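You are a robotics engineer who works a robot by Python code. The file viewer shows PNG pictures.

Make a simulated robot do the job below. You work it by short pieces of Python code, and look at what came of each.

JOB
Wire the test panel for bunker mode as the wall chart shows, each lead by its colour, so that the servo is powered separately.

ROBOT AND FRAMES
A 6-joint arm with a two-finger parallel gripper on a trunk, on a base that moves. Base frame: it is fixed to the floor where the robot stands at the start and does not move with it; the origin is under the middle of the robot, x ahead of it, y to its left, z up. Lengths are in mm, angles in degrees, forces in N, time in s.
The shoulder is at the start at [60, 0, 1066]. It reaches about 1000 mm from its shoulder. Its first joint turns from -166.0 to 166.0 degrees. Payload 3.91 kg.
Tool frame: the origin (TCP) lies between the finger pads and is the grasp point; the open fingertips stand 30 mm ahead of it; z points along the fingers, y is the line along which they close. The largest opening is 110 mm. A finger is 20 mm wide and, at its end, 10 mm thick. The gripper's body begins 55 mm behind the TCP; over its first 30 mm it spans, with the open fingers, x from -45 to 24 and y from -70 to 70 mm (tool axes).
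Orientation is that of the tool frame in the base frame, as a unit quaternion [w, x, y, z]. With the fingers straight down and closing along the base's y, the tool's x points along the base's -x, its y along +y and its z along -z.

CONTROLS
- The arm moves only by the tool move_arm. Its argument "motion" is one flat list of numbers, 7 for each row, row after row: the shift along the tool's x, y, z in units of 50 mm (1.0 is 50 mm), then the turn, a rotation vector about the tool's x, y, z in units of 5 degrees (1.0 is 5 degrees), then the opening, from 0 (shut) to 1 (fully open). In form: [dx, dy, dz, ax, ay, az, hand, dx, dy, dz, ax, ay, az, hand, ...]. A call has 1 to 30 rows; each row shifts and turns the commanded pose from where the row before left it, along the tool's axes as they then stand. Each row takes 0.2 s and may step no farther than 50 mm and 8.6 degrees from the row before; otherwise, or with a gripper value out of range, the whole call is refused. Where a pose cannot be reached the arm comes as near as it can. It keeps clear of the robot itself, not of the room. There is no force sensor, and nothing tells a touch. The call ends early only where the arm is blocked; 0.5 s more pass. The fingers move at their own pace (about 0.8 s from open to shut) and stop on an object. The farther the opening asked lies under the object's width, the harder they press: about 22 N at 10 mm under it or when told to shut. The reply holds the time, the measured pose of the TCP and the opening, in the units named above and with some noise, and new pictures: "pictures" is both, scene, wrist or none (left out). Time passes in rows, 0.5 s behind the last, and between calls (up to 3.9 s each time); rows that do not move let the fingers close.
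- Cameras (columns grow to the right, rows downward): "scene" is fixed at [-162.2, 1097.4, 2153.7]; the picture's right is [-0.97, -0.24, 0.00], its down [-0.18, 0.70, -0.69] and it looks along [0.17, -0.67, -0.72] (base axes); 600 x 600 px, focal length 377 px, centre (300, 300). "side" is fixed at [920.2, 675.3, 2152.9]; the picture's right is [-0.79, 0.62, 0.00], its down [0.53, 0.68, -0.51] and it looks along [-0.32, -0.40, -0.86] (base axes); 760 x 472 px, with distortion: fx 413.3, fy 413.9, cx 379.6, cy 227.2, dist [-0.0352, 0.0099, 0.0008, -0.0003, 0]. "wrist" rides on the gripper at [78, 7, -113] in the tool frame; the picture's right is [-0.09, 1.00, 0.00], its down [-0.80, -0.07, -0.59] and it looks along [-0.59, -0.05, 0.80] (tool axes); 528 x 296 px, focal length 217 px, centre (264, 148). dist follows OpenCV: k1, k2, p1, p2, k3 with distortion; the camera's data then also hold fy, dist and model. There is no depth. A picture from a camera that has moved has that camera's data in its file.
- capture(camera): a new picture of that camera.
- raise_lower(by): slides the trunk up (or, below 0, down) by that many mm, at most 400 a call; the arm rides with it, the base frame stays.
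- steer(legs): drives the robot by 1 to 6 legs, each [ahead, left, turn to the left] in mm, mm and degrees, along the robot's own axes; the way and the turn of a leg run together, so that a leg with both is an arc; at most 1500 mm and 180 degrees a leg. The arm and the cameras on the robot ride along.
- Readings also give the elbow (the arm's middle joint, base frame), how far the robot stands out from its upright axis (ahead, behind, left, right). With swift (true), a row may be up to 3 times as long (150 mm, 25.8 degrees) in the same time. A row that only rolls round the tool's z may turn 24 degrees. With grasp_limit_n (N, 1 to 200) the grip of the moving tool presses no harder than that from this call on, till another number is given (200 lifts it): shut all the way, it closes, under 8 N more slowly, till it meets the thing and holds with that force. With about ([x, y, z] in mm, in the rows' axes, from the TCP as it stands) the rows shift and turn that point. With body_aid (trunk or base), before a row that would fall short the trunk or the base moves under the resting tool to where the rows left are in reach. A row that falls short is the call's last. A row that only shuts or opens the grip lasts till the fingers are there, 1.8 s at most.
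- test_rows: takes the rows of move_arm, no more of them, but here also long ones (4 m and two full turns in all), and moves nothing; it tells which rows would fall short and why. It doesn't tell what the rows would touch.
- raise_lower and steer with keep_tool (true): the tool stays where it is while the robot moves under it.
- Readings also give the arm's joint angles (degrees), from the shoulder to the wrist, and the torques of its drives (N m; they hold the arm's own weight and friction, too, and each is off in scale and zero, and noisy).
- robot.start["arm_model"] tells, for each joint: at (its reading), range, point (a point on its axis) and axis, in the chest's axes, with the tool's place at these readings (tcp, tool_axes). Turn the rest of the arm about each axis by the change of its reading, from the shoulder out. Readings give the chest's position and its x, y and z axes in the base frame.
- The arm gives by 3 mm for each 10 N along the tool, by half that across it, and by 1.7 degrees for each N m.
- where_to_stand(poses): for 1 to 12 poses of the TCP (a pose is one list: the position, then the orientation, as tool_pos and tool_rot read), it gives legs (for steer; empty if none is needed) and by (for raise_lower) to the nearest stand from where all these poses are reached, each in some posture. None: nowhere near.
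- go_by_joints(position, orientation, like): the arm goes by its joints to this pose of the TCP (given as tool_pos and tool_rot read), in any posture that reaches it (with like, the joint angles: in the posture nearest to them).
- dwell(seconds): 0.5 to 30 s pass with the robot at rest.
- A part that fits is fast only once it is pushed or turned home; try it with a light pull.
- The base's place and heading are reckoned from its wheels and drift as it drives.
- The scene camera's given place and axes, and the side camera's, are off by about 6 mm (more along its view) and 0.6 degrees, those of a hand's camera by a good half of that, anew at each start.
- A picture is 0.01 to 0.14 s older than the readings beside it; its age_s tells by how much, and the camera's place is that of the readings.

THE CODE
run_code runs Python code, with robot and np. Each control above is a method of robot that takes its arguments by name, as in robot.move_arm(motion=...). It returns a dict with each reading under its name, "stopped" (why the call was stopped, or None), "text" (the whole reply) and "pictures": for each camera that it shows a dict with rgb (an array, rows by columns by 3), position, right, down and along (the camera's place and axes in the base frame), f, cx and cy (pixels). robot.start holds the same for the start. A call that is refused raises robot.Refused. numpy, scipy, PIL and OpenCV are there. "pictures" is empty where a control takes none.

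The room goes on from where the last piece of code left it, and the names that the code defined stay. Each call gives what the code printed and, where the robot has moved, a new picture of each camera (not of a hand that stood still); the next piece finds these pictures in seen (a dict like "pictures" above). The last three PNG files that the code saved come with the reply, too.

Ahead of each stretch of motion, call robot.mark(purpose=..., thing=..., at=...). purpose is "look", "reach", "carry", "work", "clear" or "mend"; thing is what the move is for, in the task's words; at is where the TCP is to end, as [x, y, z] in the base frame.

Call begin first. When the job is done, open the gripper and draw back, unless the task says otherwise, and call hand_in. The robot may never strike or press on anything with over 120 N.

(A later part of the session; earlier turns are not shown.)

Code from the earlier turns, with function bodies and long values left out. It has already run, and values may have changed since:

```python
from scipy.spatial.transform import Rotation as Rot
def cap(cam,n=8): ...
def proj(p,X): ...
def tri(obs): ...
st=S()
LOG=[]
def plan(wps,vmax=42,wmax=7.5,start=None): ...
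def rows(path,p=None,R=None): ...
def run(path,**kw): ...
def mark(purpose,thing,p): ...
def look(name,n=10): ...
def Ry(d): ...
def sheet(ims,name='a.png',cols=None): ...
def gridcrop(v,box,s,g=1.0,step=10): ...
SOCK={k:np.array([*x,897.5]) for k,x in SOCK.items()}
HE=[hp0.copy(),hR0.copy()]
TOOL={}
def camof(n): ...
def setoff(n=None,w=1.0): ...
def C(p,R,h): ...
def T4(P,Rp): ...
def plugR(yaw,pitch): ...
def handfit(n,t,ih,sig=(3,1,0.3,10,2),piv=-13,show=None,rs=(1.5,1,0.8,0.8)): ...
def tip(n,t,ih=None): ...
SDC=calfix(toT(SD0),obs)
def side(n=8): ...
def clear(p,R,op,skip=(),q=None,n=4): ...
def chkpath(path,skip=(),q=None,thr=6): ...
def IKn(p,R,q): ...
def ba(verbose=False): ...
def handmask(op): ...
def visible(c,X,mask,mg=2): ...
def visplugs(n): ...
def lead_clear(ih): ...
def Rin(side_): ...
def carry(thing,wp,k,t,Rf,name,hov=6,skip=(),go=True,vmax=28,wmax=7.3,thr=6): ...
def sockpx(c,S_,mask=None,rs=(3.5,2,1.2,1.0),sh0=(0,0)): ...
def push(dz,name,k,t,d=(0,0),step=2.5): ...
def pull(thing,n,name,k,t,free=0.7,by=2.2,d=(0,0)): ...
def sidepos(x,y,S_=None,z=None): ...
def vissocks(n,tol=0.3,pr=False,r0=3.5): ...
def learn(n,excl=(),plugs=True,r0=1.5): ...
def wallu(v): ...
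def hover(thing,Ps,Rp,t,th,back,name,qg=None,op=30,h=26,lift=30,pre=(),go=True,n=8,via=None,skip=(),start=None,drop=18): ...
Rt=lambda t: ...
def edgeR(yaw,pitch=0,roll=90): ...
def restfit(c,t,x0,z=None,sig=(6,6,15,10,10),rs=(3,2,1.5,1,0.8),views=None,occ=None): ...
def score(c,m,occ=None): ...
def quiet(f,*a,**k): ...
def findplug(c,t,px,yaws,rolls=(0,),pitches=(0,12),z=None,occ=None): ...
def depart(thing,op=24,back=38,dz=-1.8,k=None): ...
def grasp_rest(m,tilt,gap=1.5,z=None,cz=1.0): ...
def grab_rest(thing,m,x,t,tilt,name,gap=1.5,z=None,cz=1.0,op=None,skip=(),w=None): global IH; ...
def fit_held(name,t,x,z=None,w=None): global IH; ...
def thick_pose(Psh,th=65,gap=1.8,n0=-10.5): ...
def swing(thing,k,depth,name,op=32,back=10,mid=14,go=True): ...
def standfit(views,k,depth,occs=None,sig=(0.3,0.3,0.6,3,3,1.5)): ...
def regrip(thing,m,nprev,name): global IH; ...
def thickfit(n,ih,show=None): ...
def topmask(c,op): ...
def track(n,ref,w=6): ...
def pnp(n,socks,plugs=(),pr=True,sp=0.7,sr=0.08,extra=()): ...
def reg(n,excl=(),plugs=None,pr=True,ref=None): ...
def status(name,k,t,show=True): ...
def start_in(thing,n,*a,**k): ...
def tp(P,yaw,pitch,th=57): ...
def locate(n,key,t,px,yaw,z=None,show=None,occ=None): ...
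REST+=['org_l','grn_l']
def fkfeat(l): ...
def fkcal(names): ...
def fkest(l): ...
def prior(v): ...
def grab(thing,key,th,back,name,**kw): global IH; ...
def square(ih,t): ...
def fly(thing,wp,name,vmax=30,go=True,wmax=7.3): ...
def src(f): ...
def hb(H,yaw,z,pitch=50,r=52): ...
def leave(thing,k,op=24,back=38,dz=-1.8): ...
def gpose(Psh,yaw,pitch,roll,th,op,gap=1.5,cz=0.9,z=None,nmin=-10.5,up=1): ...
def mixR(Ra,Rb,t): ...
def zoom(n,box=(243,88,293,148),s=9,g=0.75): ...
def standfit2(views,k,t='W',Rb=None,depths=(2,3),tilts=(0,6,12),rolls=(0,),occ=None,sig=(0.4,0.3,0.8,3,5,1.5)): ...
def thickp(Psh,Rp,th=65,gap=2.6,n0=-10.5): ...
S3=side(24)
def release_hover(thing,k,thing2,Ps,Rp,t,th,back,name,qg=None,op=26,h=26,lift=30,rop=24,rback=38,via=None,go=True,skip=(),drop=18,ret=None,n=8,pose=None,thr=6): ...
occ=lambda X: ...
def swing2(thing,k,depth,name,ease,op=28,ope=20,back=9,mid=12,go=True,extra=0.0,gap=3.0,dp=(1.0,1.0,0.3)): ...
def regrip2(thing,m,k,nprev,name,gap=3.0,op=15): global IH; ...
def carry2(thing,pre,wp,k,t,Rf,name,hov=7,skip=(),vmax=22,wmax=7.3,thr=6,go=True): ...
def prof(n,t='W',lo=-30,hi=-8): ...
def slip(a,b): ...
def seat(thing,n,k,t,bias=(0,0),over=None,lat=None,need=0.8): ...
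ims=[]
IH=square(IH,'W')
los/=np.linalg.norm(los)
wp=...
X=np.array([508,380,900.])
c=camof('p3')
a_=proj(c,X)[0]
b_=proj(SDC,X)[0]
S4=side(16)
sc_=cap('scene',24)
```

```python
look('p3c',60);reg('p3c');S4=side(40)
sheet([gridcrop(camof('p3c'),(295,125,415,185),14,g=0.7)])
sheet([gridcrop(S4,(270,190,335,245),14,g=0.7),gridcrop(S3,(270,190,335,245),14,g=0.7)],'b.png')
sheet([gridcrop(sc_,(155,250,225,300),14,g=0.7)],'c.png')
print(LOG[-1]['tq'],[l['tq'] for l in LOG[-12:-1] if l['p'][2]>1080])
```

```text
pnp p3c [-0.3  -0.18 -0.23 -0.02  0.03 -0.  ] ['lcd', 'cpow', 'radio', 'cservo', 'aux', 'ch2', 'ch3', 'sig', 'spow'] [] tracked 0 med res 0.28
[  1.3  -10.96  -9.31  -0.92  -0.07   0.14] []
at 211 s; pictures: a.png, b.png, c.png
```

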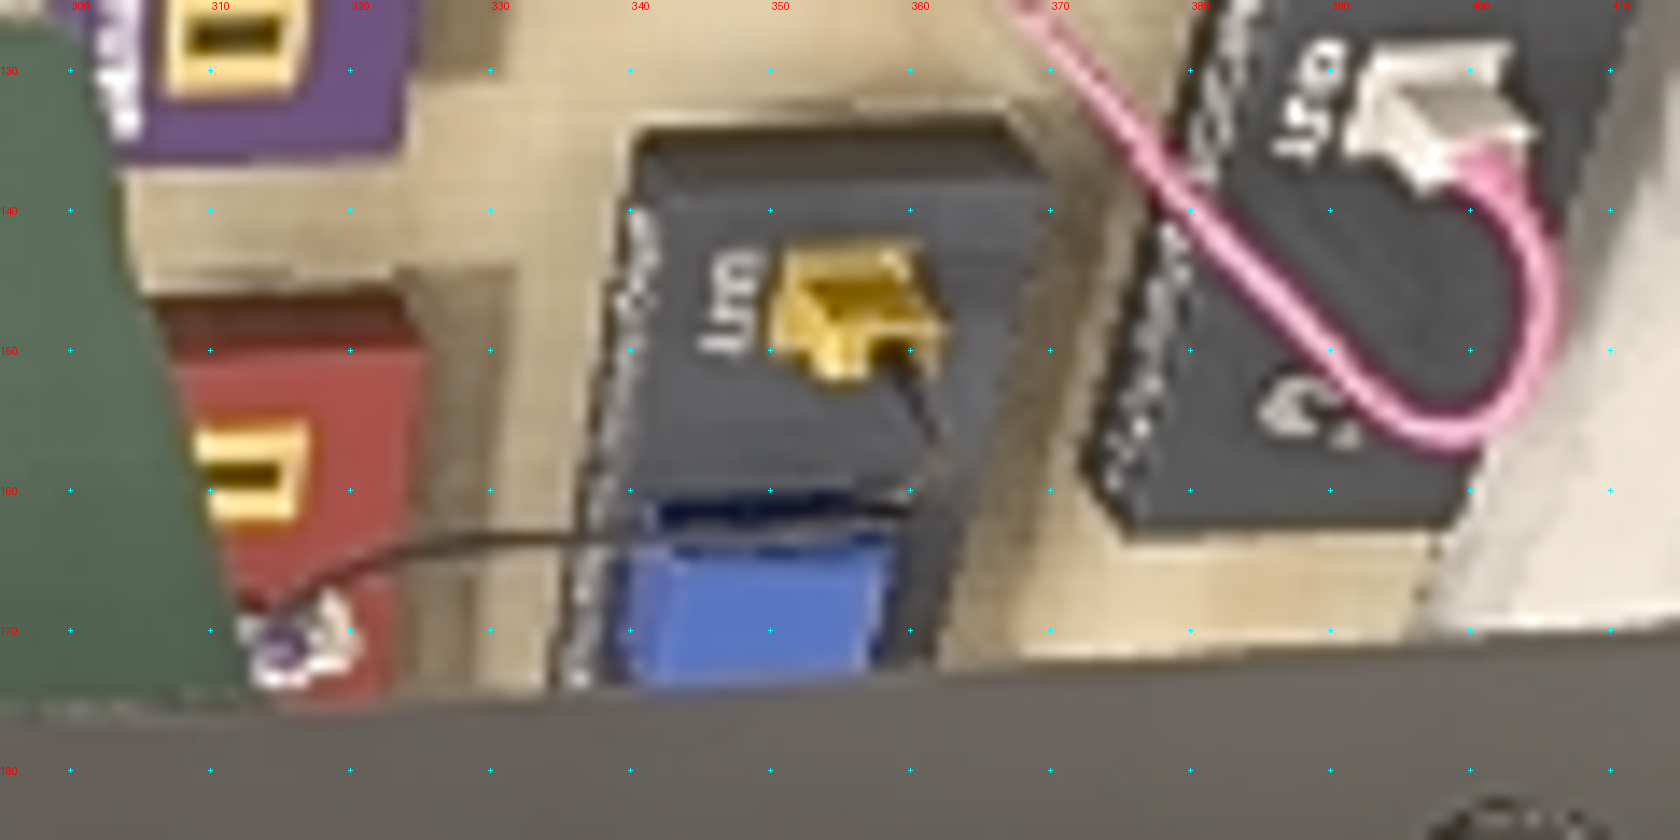

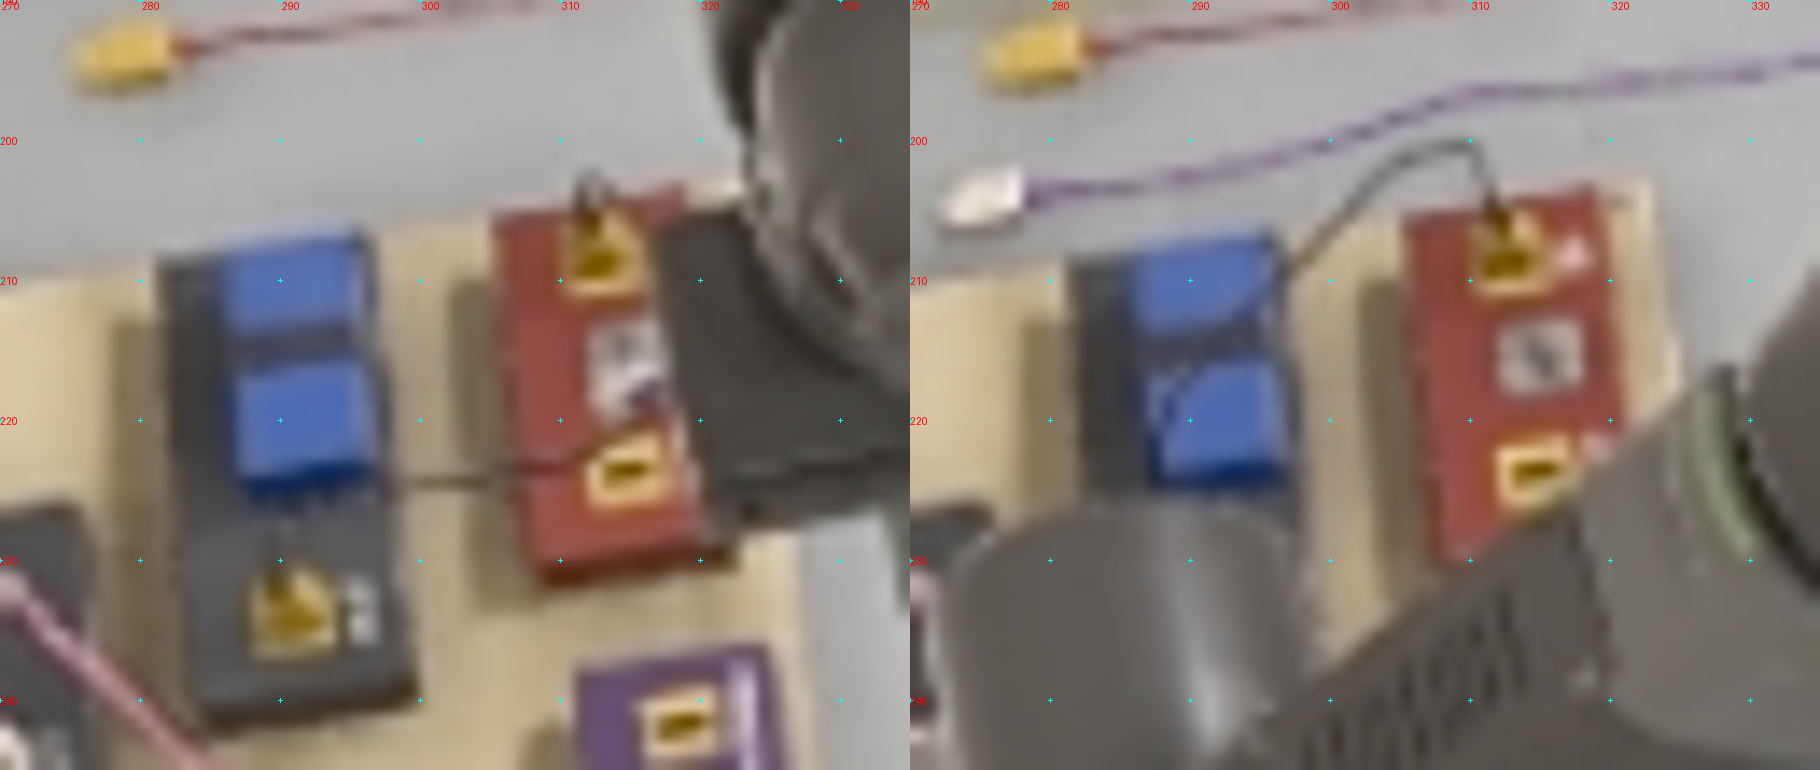

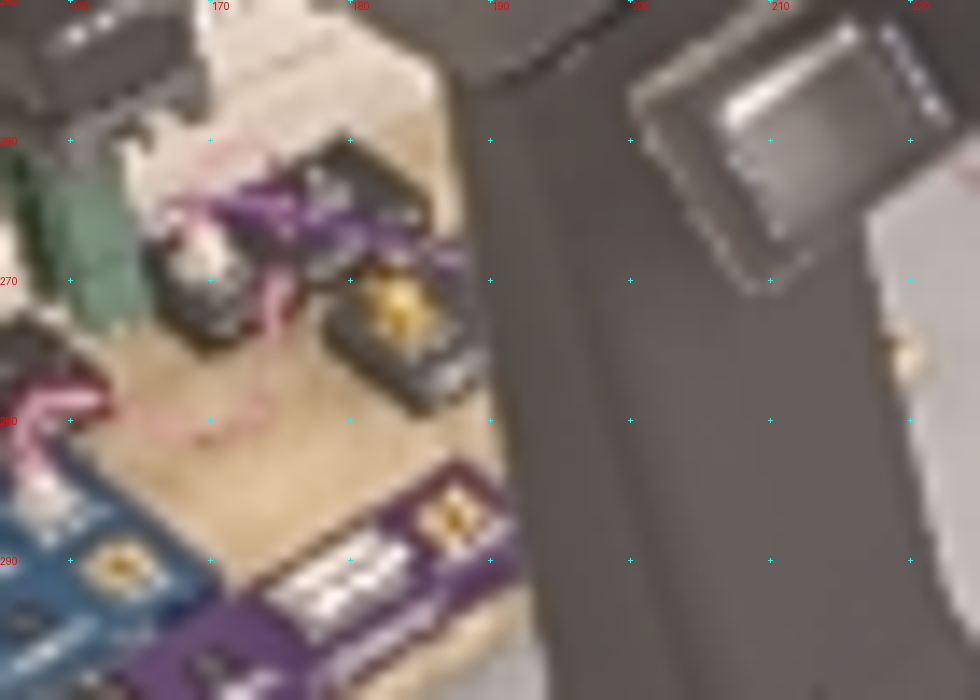

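```python
c=camof('p3c')
print('plug rear',tri([(c,(315,171.3)),(SDC,(316.3,218.3))]))
for a_,b_ in(((325,164),(306,223.7)),((330,163.6),(303,224)),((336,163.5),(299,224.3)),((319,166.3),(311,223))):print(a_,[ (tri([(c,a_),(SDC,(b_[0]+dx,b_[1]))])[0].round(),round(tri([(c,a_),(SDC,(b_[0]+dx,b_[1]))])[1][0],1)) for dx in(-3,0,3)])
p,R=TOOL['p3c'];print('B',p+R@IH[0],'cable exit',p+R@(IH[0]-23*IH[1][:,0]))
# the black loop at rest, from earlier pictures
for n in('y3','w3'):print(n,TOOL[n][0].round())
sheet([gridcrop(camof('w3'),(390,70,480,185),8,g=0.7),gridcrop(S3,(280,192,325,240),18,g=0.7)])
```

```text
plug rear (array([580.98, 261.68, 976.84]), [0.09703648304084336, 0.0970364830407494])
(325, 164) [(array([637., 188., 850.]), 5.7), (array([623., 220., 895.]), 4.1), (array([609., 251., 938.]), 2.7)]
(330, 163.6) [(array([649., 188., 849.]), 4.9), (array([634., 218., 893.]), 3.6), (array([620., 247., 933.]), 2.4)]
(336, 163.5) [(array([664., 184., 846.]), 4.6), (array([649., 213., 886.]), 3.4), (array([635., 240., 924.]), 2.4)]
(319, 166.3) [(array([615., 210., 886.]), 6.9), (array([602., 242., 931.]), 5.0), (array([589., 273., 973.]), 3.2)]
B [ 504.63  433.53 1118.19] cable exit [ 505.03  418.74 1135.8 ]
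y3 [ 514.  498. 1108.]
w3 [ 532.  468. 1139.]
at 211 s; pictures: a.png
```

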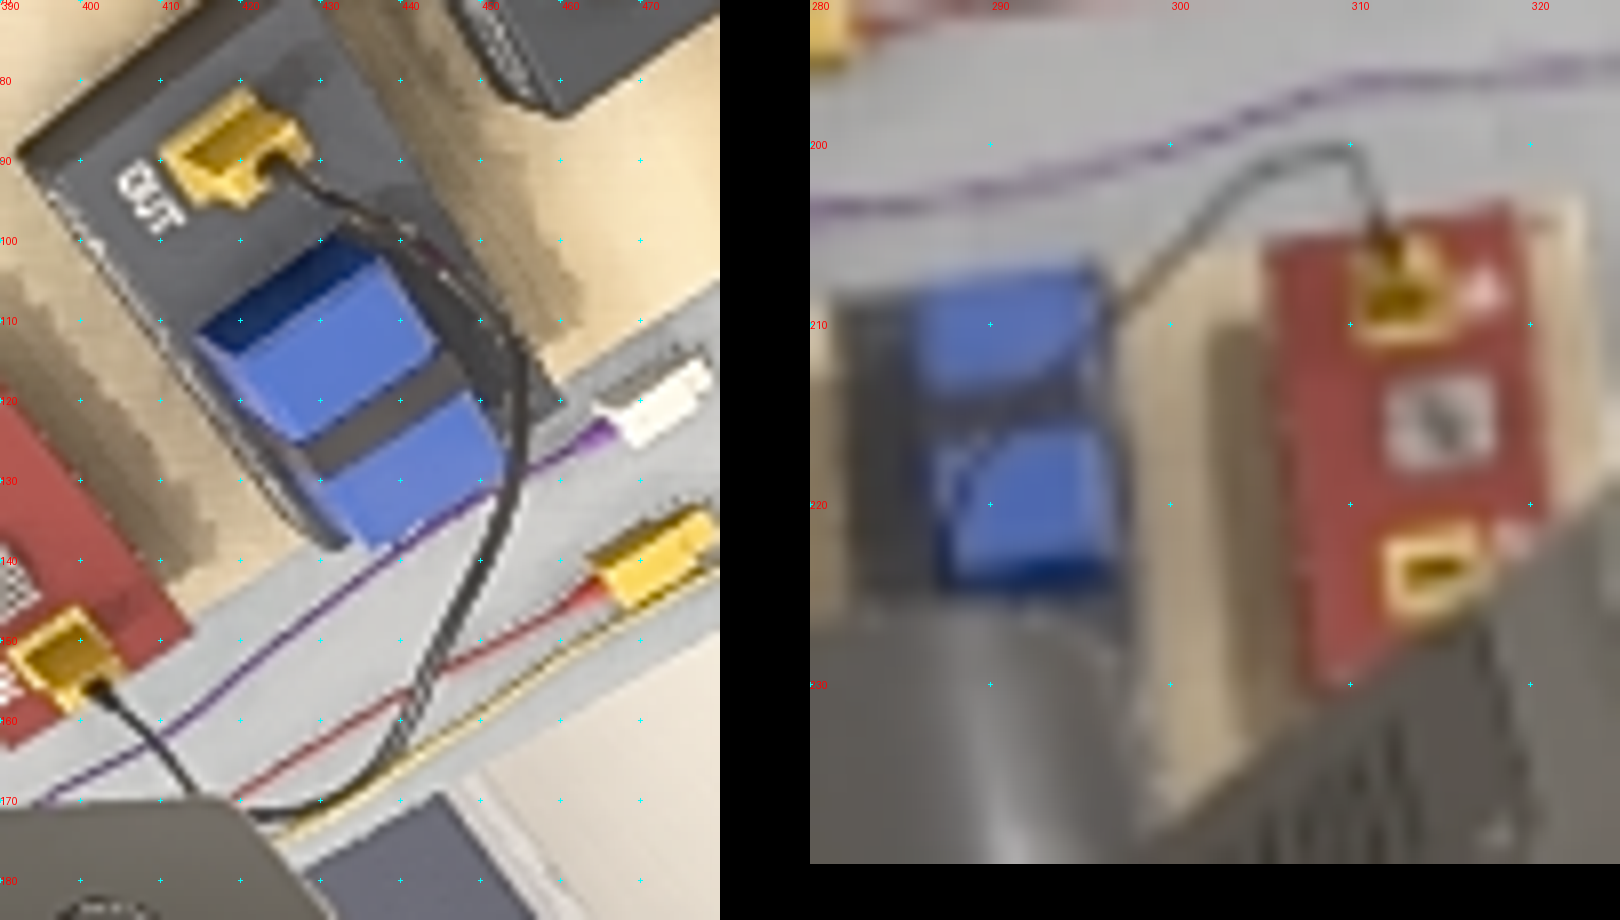

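```python
wp=[([535,380,1148],plugR(92,50)),([590,295,1188],plugR(92,50)),([636,212,1212],plugR(92,50))]
path=plan([C(*T4(P,R_),0) for P,R_ in wp],vmax=20);chkpath(path);tr=robot.test_rows(motion=rows(path))['text'];print(tr)
if tr.startswith('every'):
    mark('mend','purple lead',path[-1][0]);run(path);look('p4',16);reg('p4')
    S4=side(16);sheet([gridcrop(camof('p4'),(200,20,340,160),6,g=0.7),gridcrop(S4,(270,170,340,245),11,g=0.7)])
```

```text
rows 14 qmin [-4. 11. 47.  4. 78. 69.] qmax [ 19.  33.  91.   5. 101.  90.] end [ 19.  33.  47.   4. 101.  69.] maxstep 4.0 OK
every row is in reach
t 214.8 p [ 633.45  210.02 1251.8 ] err [-1.42  2.2   1.32] rot err [ 0.05 -0.22  0.01] op 11.8 q [ 18.9  32.7  48.3   4.3 100.4  69. ] tq [  0.72 -20.92 -10.07  -0.98   0.     0.27] chest [  73.88  446.01 1067.  ]  
pnp p4 [ 0.25  0.12 -0.03  0.01 -0.02 -0.  ] ['rout'] [] tracked 0 med res 0.46
at 217 s; pictures: scene, wrist, side, a.png
```

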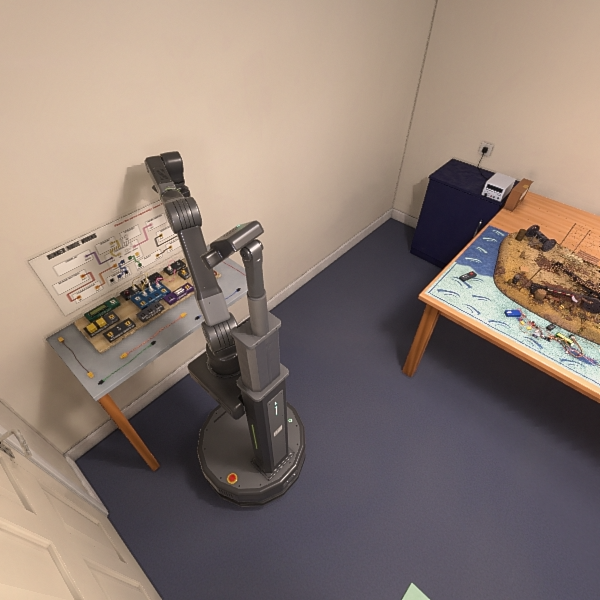

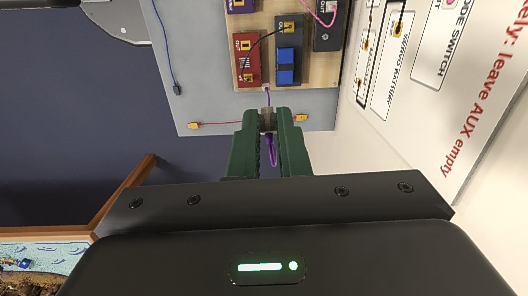

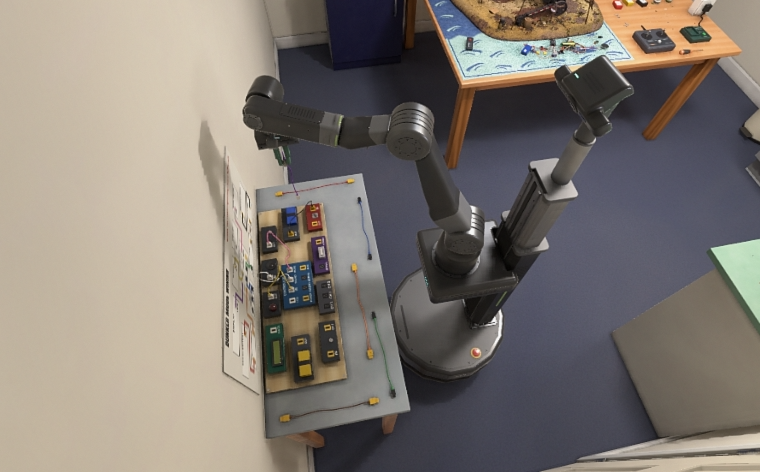

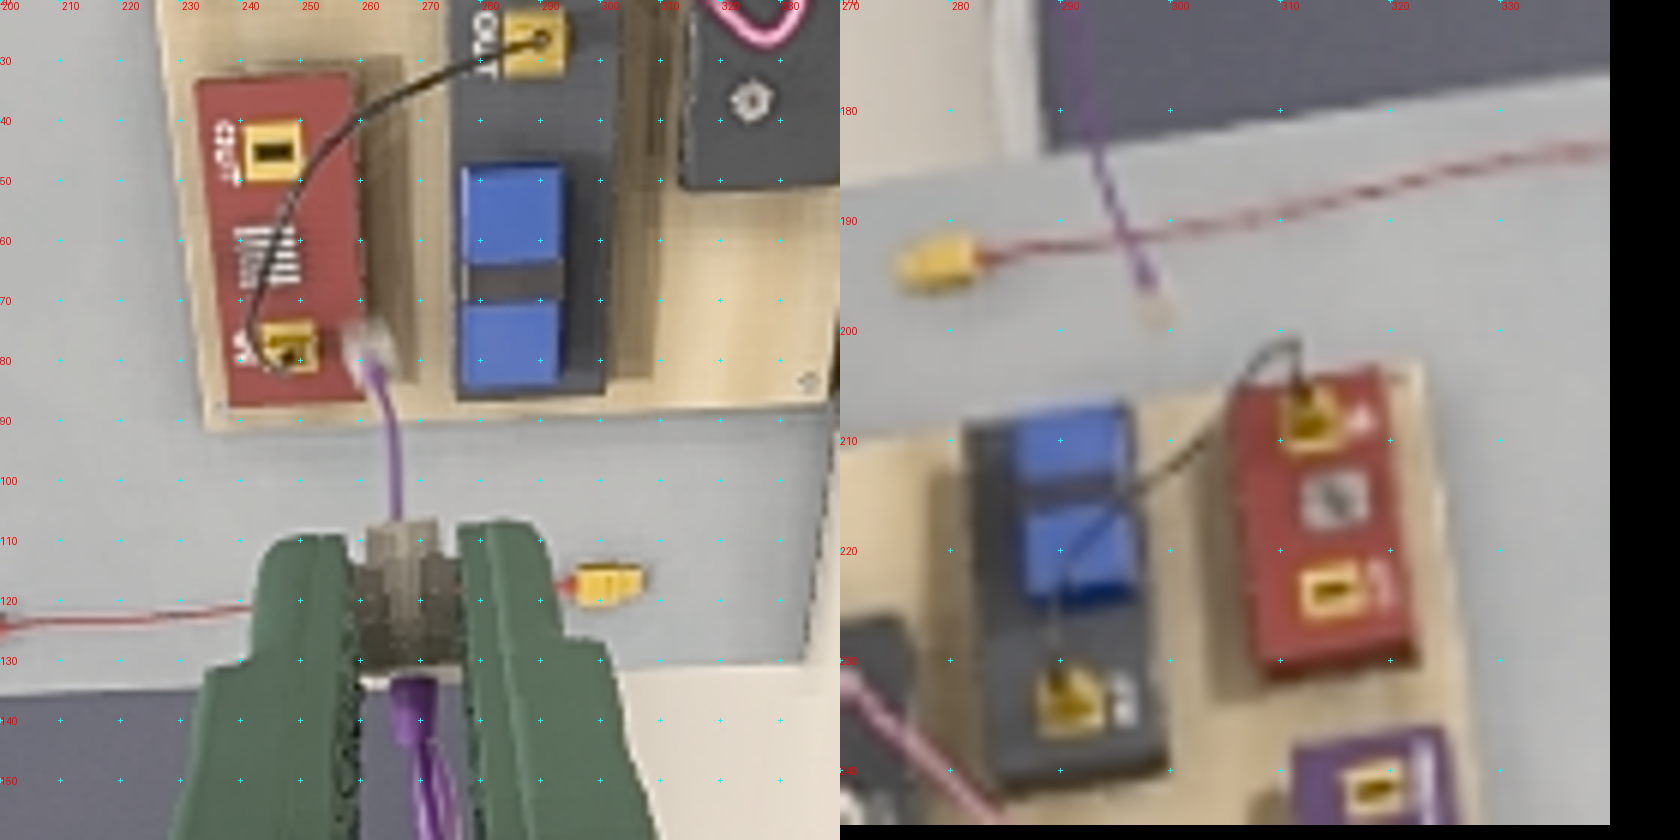

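```python
look('p4b',12);reg('p4b');S4=side(12);c=camof('p4b')
sheet([gridcrop(c,(225,20,305,110),9,g=0.7),gridcrop(S4,(280,180,325,240),13,g=0.7)])
def curve3(c1,pts1,c2,pts2):
    P2=np.vstack([np.linspace(a,b,20) for a,b in zip(pts2[:-1],pts2[1:])]);out=[]
    for u in pts1:
        r=[tri([(c1,u),(c2,q)]) for q in P2];X,e=min(r,key=lambda o:o[1][0]);out.append((X.round(),round(e[0],1)))
    return out
for o in curve3(c,[(280,30),(270,34),(260,39),(252,47),(247,57),(243,68),(242,77)],SDC,np.array([(289.7,228),(290.5,221),(296,215),(301,211.5),(305,207),(308,202.5),(311,201),(312,205)])):print(o)
```

```text
pnp p4b [ 0.25  0.14 -0.04  0.01 -0.02 -0.  ] ['rout'] [] tracked 0 med res 0.49
(array([658., 257., 991.]), 0.3)
(array([ 642.,  254., 1006.]), 0.0)
(array([ 627.,  248., 1011.]), 0.0)
(array([ 614.,  239., 1015.]), 0.2)
(array([ 605.,  225., 1012.]), 0.1)
(array([596., 206., 999.]), 0.1)
(array([590., 187., 975.]), 0.9)
at 218 s; pictures: a.png
```

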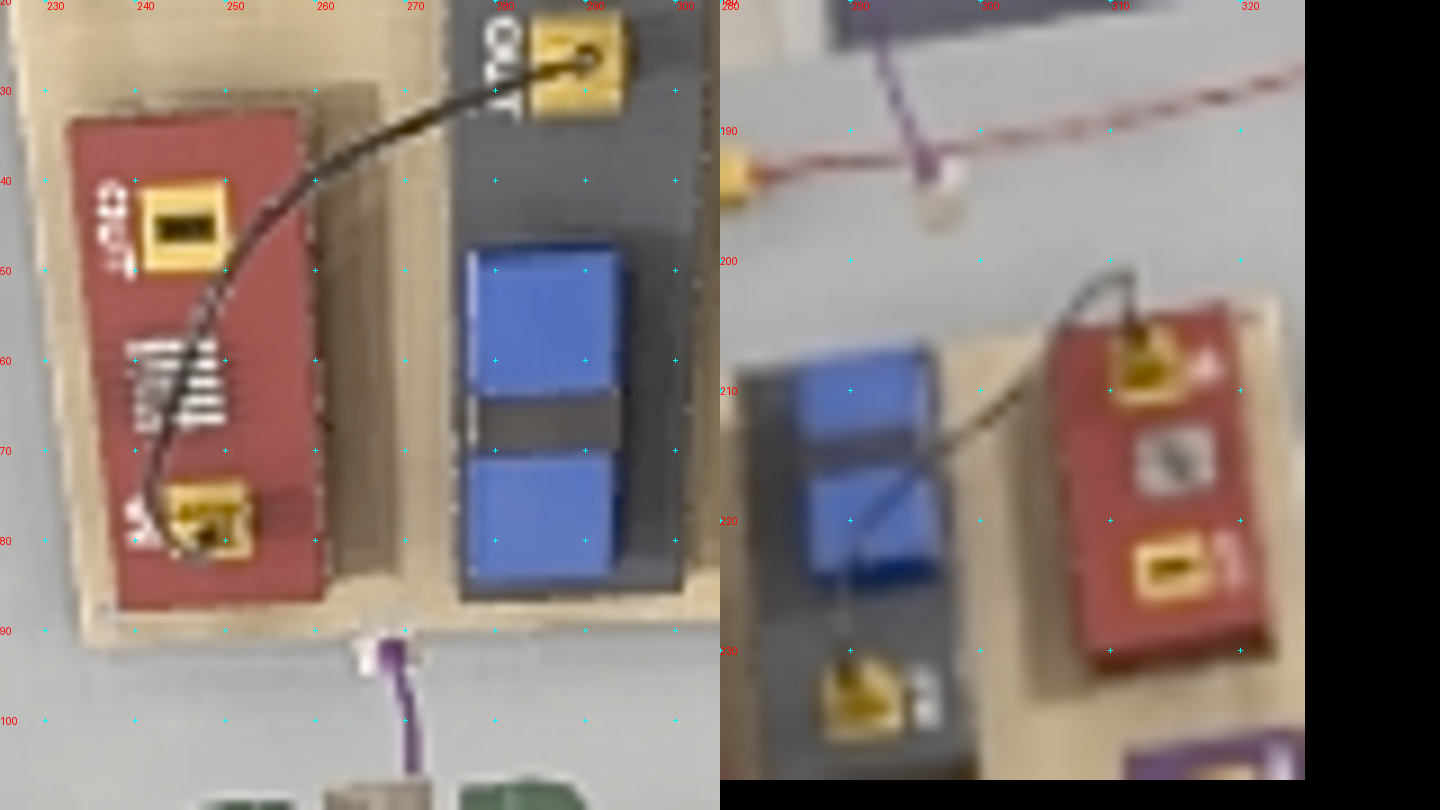

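```python
print(tri([(c,(267.5,92.5)),(SDC,(296.8,194.5))]))
wp=[([632,216,1250],plugR(92,50)),([595,265,1276],plugR(92,50)),([540,345,1262],plugR(91,50)),([512,412,1195],plugR(90,50)),hb((507,383),89,1120)]
path=fly('purple lead',wp,'p5',vmax=27);reg('p5')
S4=side(8);X=np.array([508,383,900.]);c=camof('p5');a_=proj(c,X)[0];b_=proj(SDC,X)[0];print(a_,b_)
sheet([gridcrop(c,(230,60,310,140),9,g=0.7),gridcrop(S4,(int(b_[0])-30,int(b_[1])-35,int(b_[0])+30,int(b_[1])+25),12,g=0.7)])
```

```text
(array([634.65, 160.46, 989.55]), [0.9172625809022042, 0.9172625809019822])
rows 16 qmin [-6.  9. 42.  4. 77. 69.] qmax [ 19.  33.  92.   5. 108.  95.] end [-6. 11. 92.  5. 77. 95.] maxstep 5.0 OK
every row is in reach
t 222.1 p [ 505.3  432.4 1159.9] err [-1.35  1.61  1.42] rot err [ 0.09 -0.27  0.34] op 11.8 q [-6.6 10.5 92.5  4.7 76.6 95.3] tq [  1.48 -11.3   -9.18  -0.96  -0.08   0.23] chest [  72.9   446.17 1066.2 ]  
pnp p5 [-0.03  0.12 -0.23  0.01  0.01  0.03] ['cpow', 'radio', 'cservo', 'aux', 'ch2', 'ch3', 'sig', 'spow', 'rout'] [] tracked 0 med res 0.29
[270.37  92.59] [344.69 256.67]
at 223 s; pictures: scene, wrist, side, a.png
```

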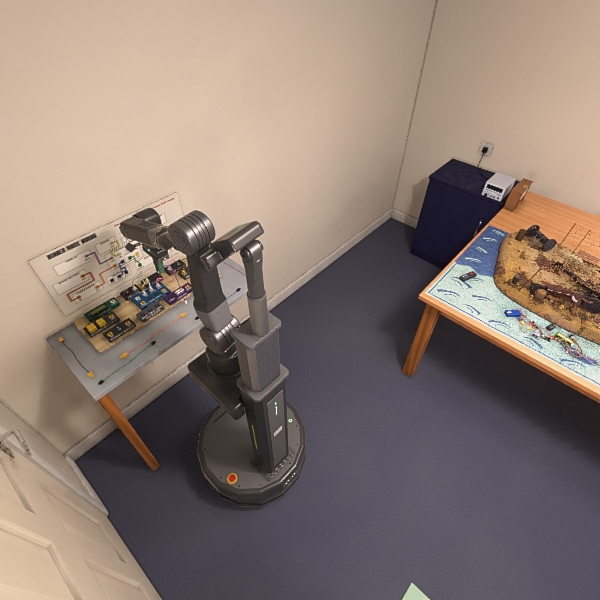

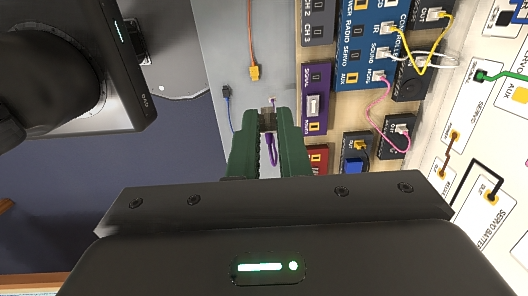

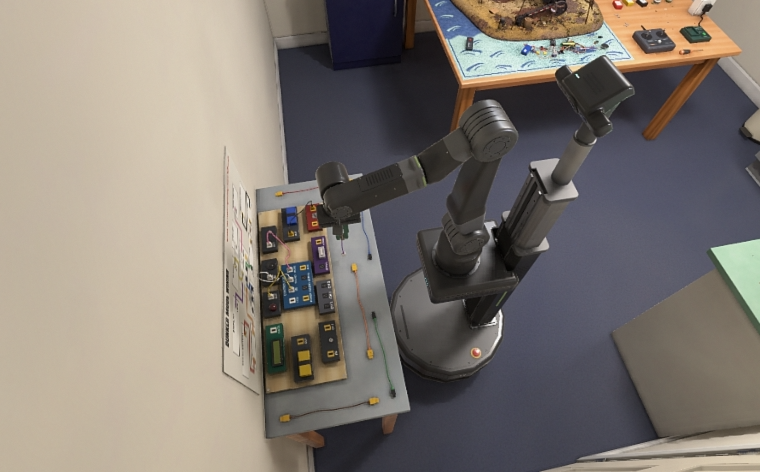

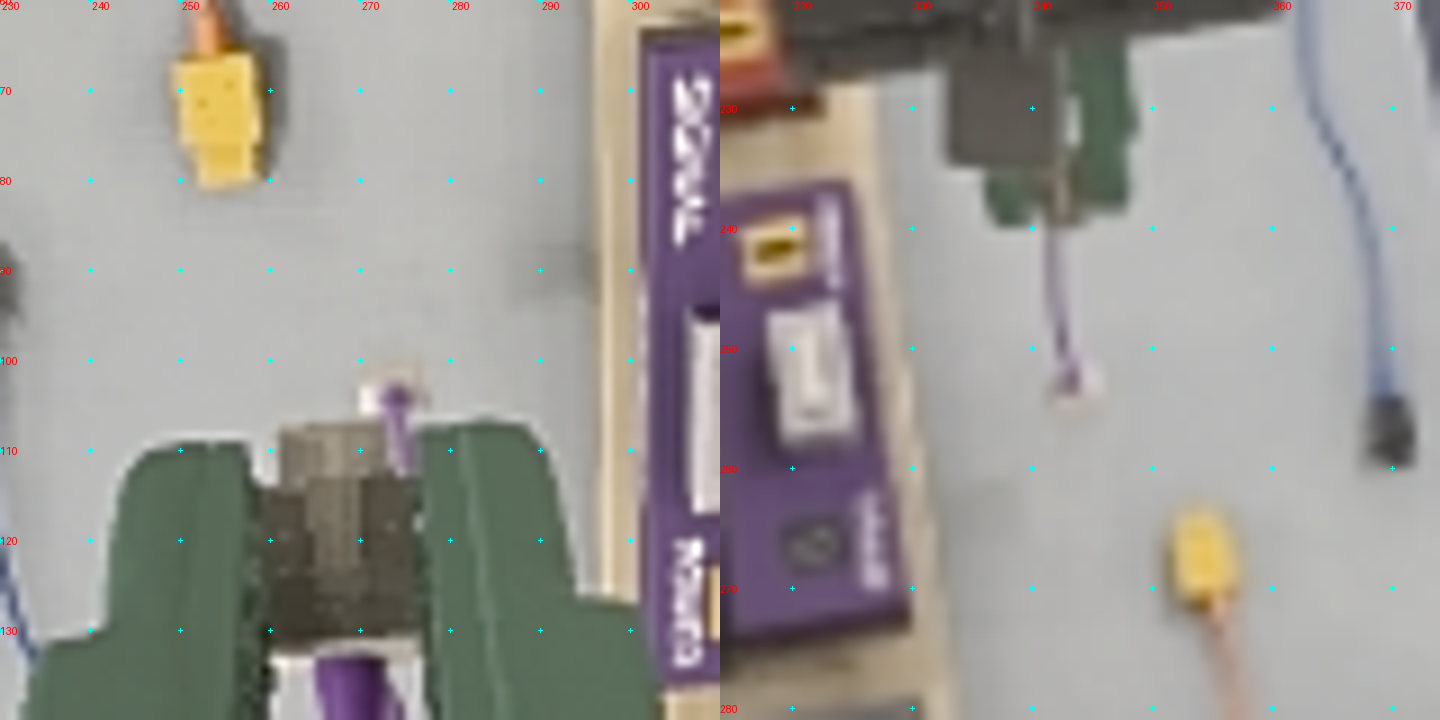

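```python
print(slip('p2','p5'))
st.dp=np.array([1.1,2.8,0.1]);st.dr=np.radians([-0.2,-0.25,0.15])
wp=[([510,452,1093],plugR(89,50)),([558,474,1060],plugR(89,54)),([622,495,1005],plugR(89,66)),([675,503,953],plugR(89,83))]
path=carry2('purple lead',[],wp,'lcd','W',Rin(1),'p6',vmax=26)
```

```text
(-1.3, np.float64(0.72), np.float64(0.07))
rows 15 qmin [-25.  12.  74. -34.  65.  96.] qmax [ -7.  56.  95.   5.  74. 133.] end [-25.  56.  74. -34.  70. 133.] maxstep 5.0 OK
every row is in reach
t 227.5 p [698.42 522.44 936.5 ] err [1.79 1.19 1.36] rot err [-0.03 -0.41  0.1 ] op 11.8 q [-25.4  56.1  74.2 -34.   70.1 133. ] tq [  1.34 -26.84  -6.49  -1.18   0.34   0.28] chest [  75.43  446.95 1065.7 ]  
pnp p6 [-0.    0.59  0.17 -0.    0.01 -0.01] ['lcd', 'cpow', 'radio', 'ch1', 'ch2', 'ch3'] [] tracked 0 med res 0.17
tip [-0.1  -0.22  7.2 ]
p6 cam [ 1.23 -1.52 -0.   -0.03 -0.18  0.03] read [ 0.88 -1.34  1.04  0.1   0.03  0.02] 
    fk [-0.79 -0.87  2.17  0.01 -0.05  0.04] cmd [-0.91 -2.53 -0.33  0.13  0.43 -0.08]
at 228 s; pictures: scene, wrist, side, a.png
```

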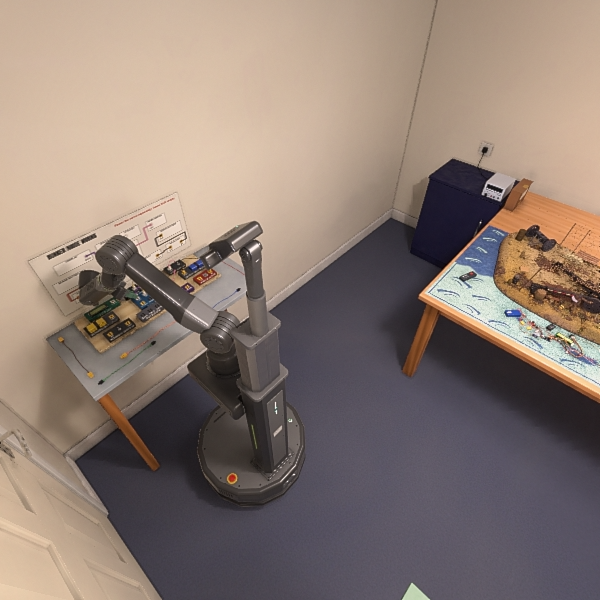

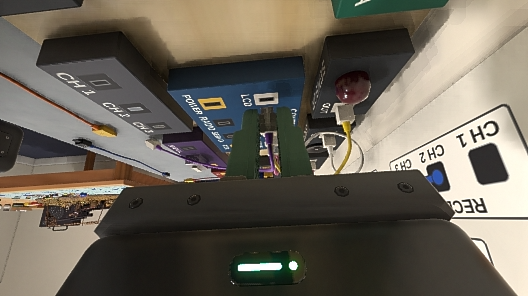

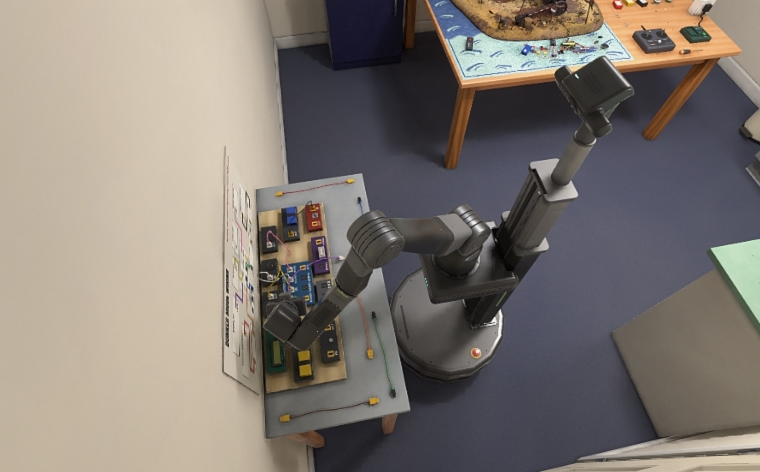

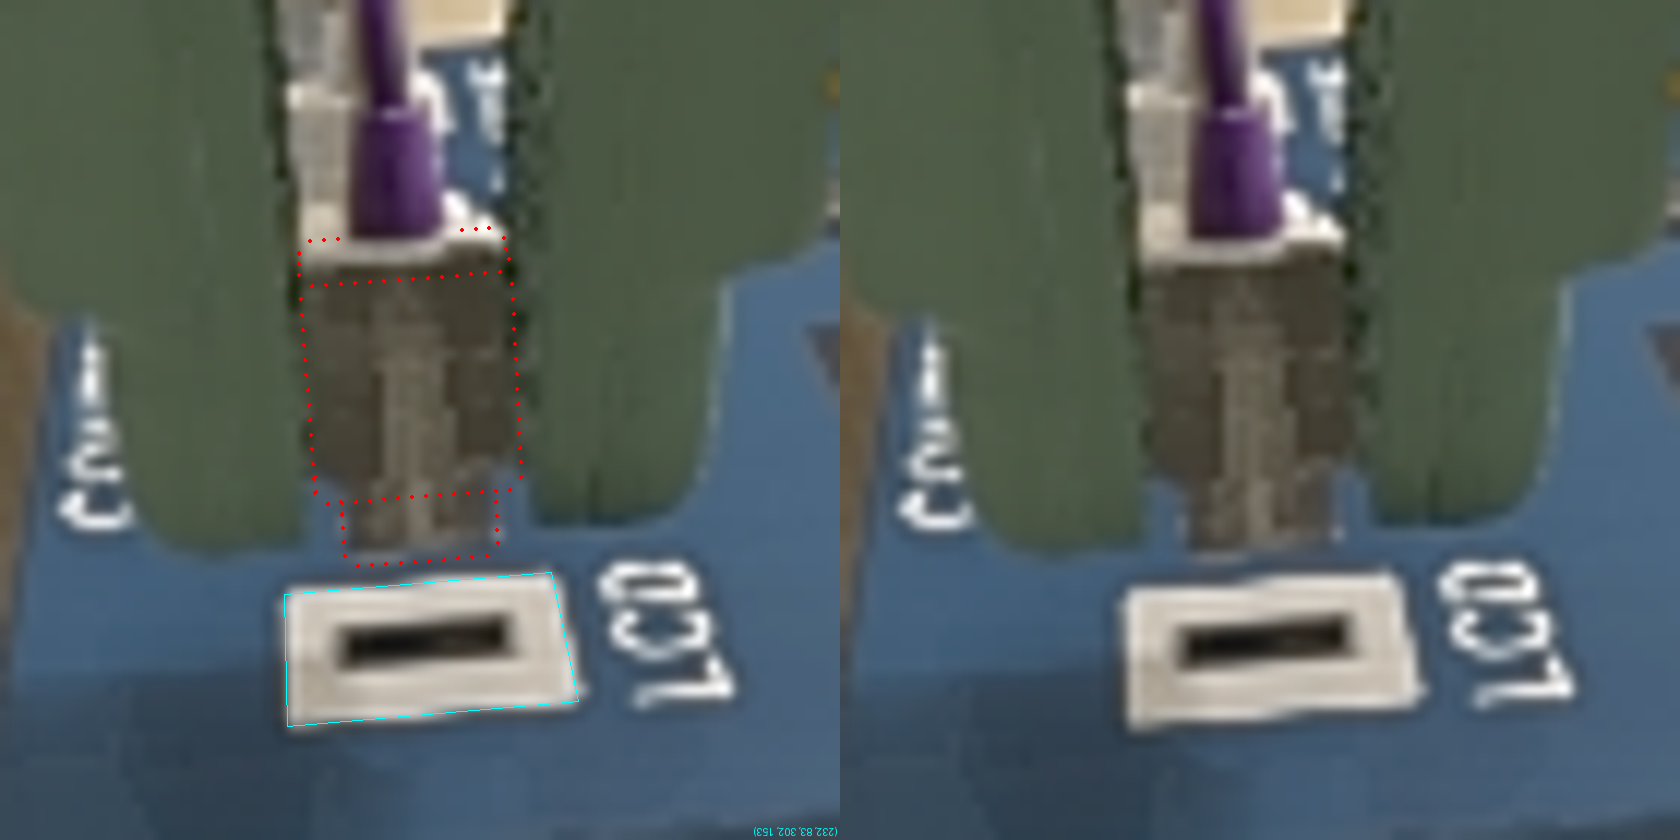

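```python
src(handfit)
print([ (n,slip('p2',n)) for n in('p3','p3c','p4b','p5','p6')])
ims=[]
for n in('p2','p3c','p5'):
    r_=handfit(n,'W',IH,sig=(3,1,1.0,15,2),show=ims,rs=(2.5,2,1.5,1,0.8));print(n,r_[0],Rot.from_matrix(r_[1]).as_euler('yxz',degrees=True))
sheet(ims);sheet([zoom(n,(248,98,288,150),14) for n in('p2','p3c','p6')],'b.png')
```

```text
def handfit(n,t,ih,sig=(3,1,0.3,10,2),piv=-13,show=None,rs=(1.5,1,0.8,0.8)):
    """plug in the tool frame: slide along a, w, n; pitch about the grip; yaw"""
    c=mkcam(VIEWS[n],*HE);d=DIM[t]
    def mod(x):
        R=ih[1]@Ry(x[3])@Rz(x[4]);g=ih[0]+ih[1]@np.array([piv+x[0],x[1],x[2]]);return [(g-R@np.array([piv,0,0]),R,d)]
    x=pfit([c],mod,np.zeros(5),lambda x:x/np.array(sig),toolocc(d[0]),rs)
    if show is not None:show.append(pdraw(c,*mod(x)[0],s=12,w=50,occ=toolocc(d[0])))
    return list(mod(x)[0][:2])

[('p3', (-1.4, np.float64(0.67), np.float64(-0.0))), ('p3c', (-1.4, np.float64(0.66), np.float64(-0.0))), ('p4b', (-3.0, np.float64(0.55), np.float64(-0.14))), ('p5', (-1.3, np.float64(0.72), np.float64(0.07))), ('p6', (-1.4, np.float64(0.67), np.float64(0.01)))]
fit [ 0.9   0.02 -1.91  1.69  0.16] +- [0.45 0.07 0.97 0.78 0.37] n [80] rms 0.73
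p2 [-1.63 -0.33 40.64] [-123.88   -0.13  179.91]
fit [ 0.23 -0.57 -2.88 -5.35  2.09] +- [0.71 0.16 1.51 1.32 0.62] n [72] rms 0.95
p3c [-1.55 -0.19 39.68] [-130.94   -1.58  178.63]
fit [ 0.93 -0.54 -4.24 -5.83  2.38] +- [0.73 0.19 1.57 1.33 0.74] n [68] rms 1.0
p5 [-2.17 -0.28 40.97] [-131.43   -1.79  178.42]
at 228 s; pictures: a.png, b.png
```

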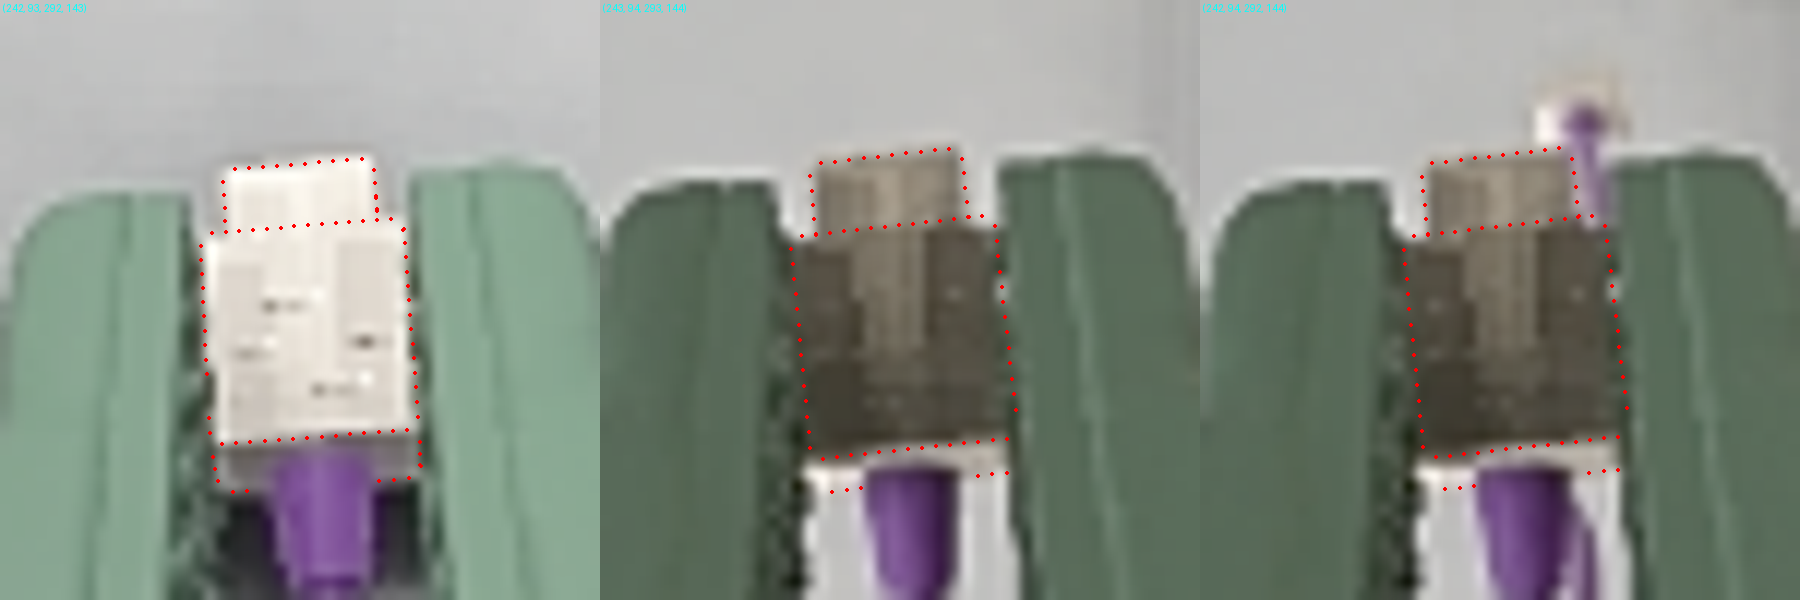

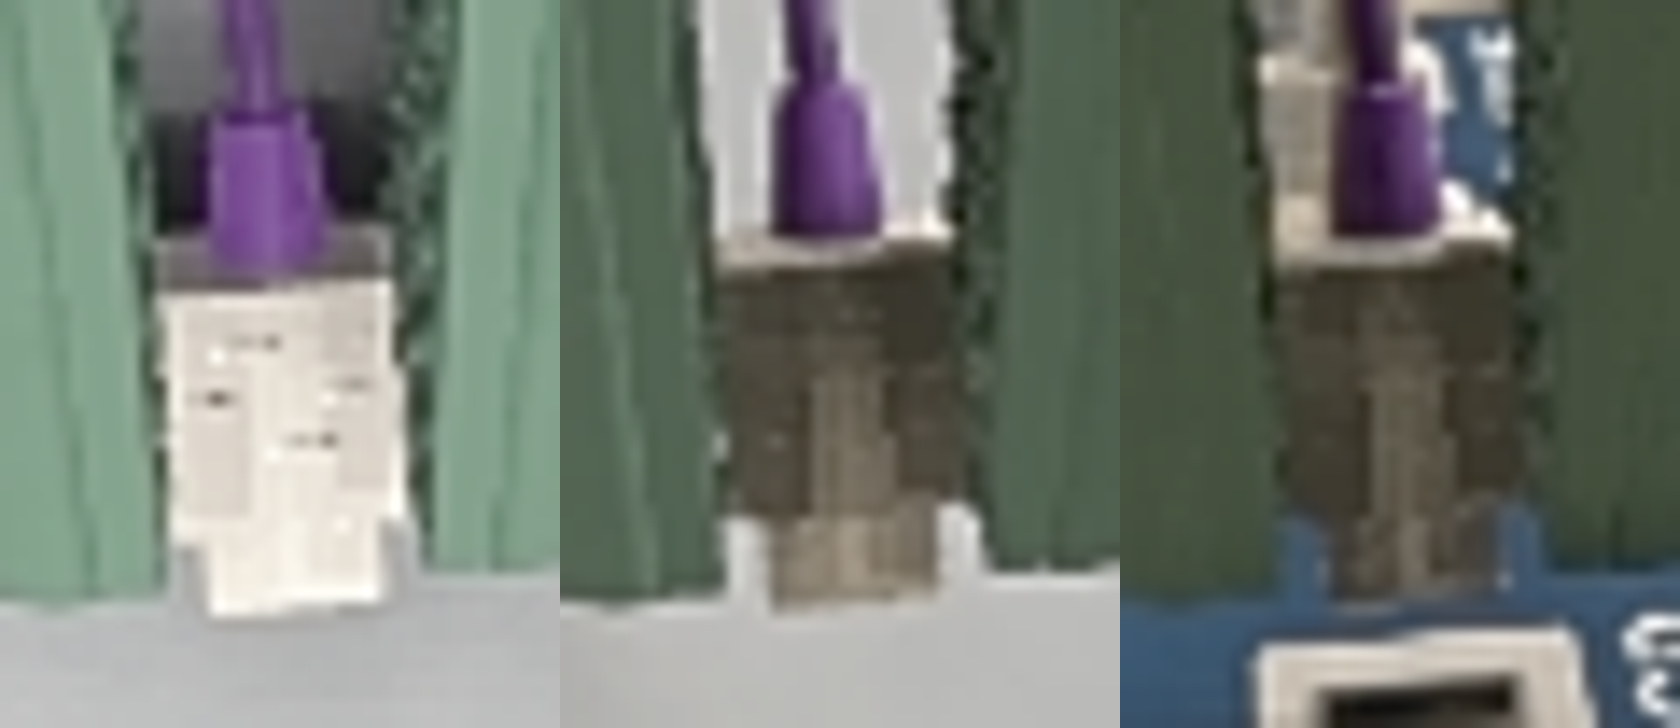

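```python
IHp=[IH[0].copy(),IH[1].copy()]
piv=np.array([-13.3,0,0.8]);g=IH[0]+IH[1]@piv;R_=IH[1]@Ry(-8);ih=[g-R_@piv,R_];ims=[];rs_=[]
for n in('p3c','p5','p6'):
    r_=handfit(n,'W',ih,sig=(3,1,0.05,1.0,0.5),show=ims,rs=(1.5,1,0.8,0.8));print(n,r_[0],Rot.from_matrix(r_[1]).as_euler('yxz',degrees=True));rs_.append(r_)
sheet(ims)
ih=square([np.mean([r[0] for r in rs_],0),R_],'W');ih[0][1]=-0.2;print(ih,lead_clear(ih),tip('p6','W',ih)-SOCK['lcd'])
Rh=Rin(1)@ih[1].T;ph=SOCK['lcd']+[0,0,2.7]-Rh@ih[0];print(clear(ph,Rh,12,q=IKn(ph,Rh,st.q),n=6))
```

```text
fit [-0.71  0.03 -0.    0.89 -0.1 ] +- [0.08 0.13 0.05 0.97 0.42] n [51] rms 0.74
p3c [ 0.57 -0.29 37.1 ] [-132.68    0.08 -179.93]
fit [-0.96  0.3  -0.01  3.61 -0.11] +- [0.07 0.12 0.05 0.89 0.42] n [54] rms 0.98
p5 [-0.06 -0.56 37.33] [-129.96    0.09 -179.93]
fit [-0.18  0.23 -0.   -6.47  0.18] +- [0.07 0.16 0.05 1.08 0.46] n [40] rms 1.21
p6 [ 2.09 -0.56 36.28] [-140.04   -0.12  179.86]
[array([ 0.87, -0.2 , 36.9 ]), array([[ 0.69,  0.  ,  0.72],
       [ 0.  , -1.  ,  0.  ],
       [ 0.72,  0.  , -0.69]])] -1.294066264427301 [0.02 2.48 7.94]
[(2.2, 'fing', 'ctl'), (20.2, 'cam', 'bbc'), (23.7, 'fing', 'board'), (24.6, 'fing', 'sens'), (29.7, 'fing', 'Pir'), (30.4, 'fing', 'Bir')]
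at 228 s; pictures: a.png
```

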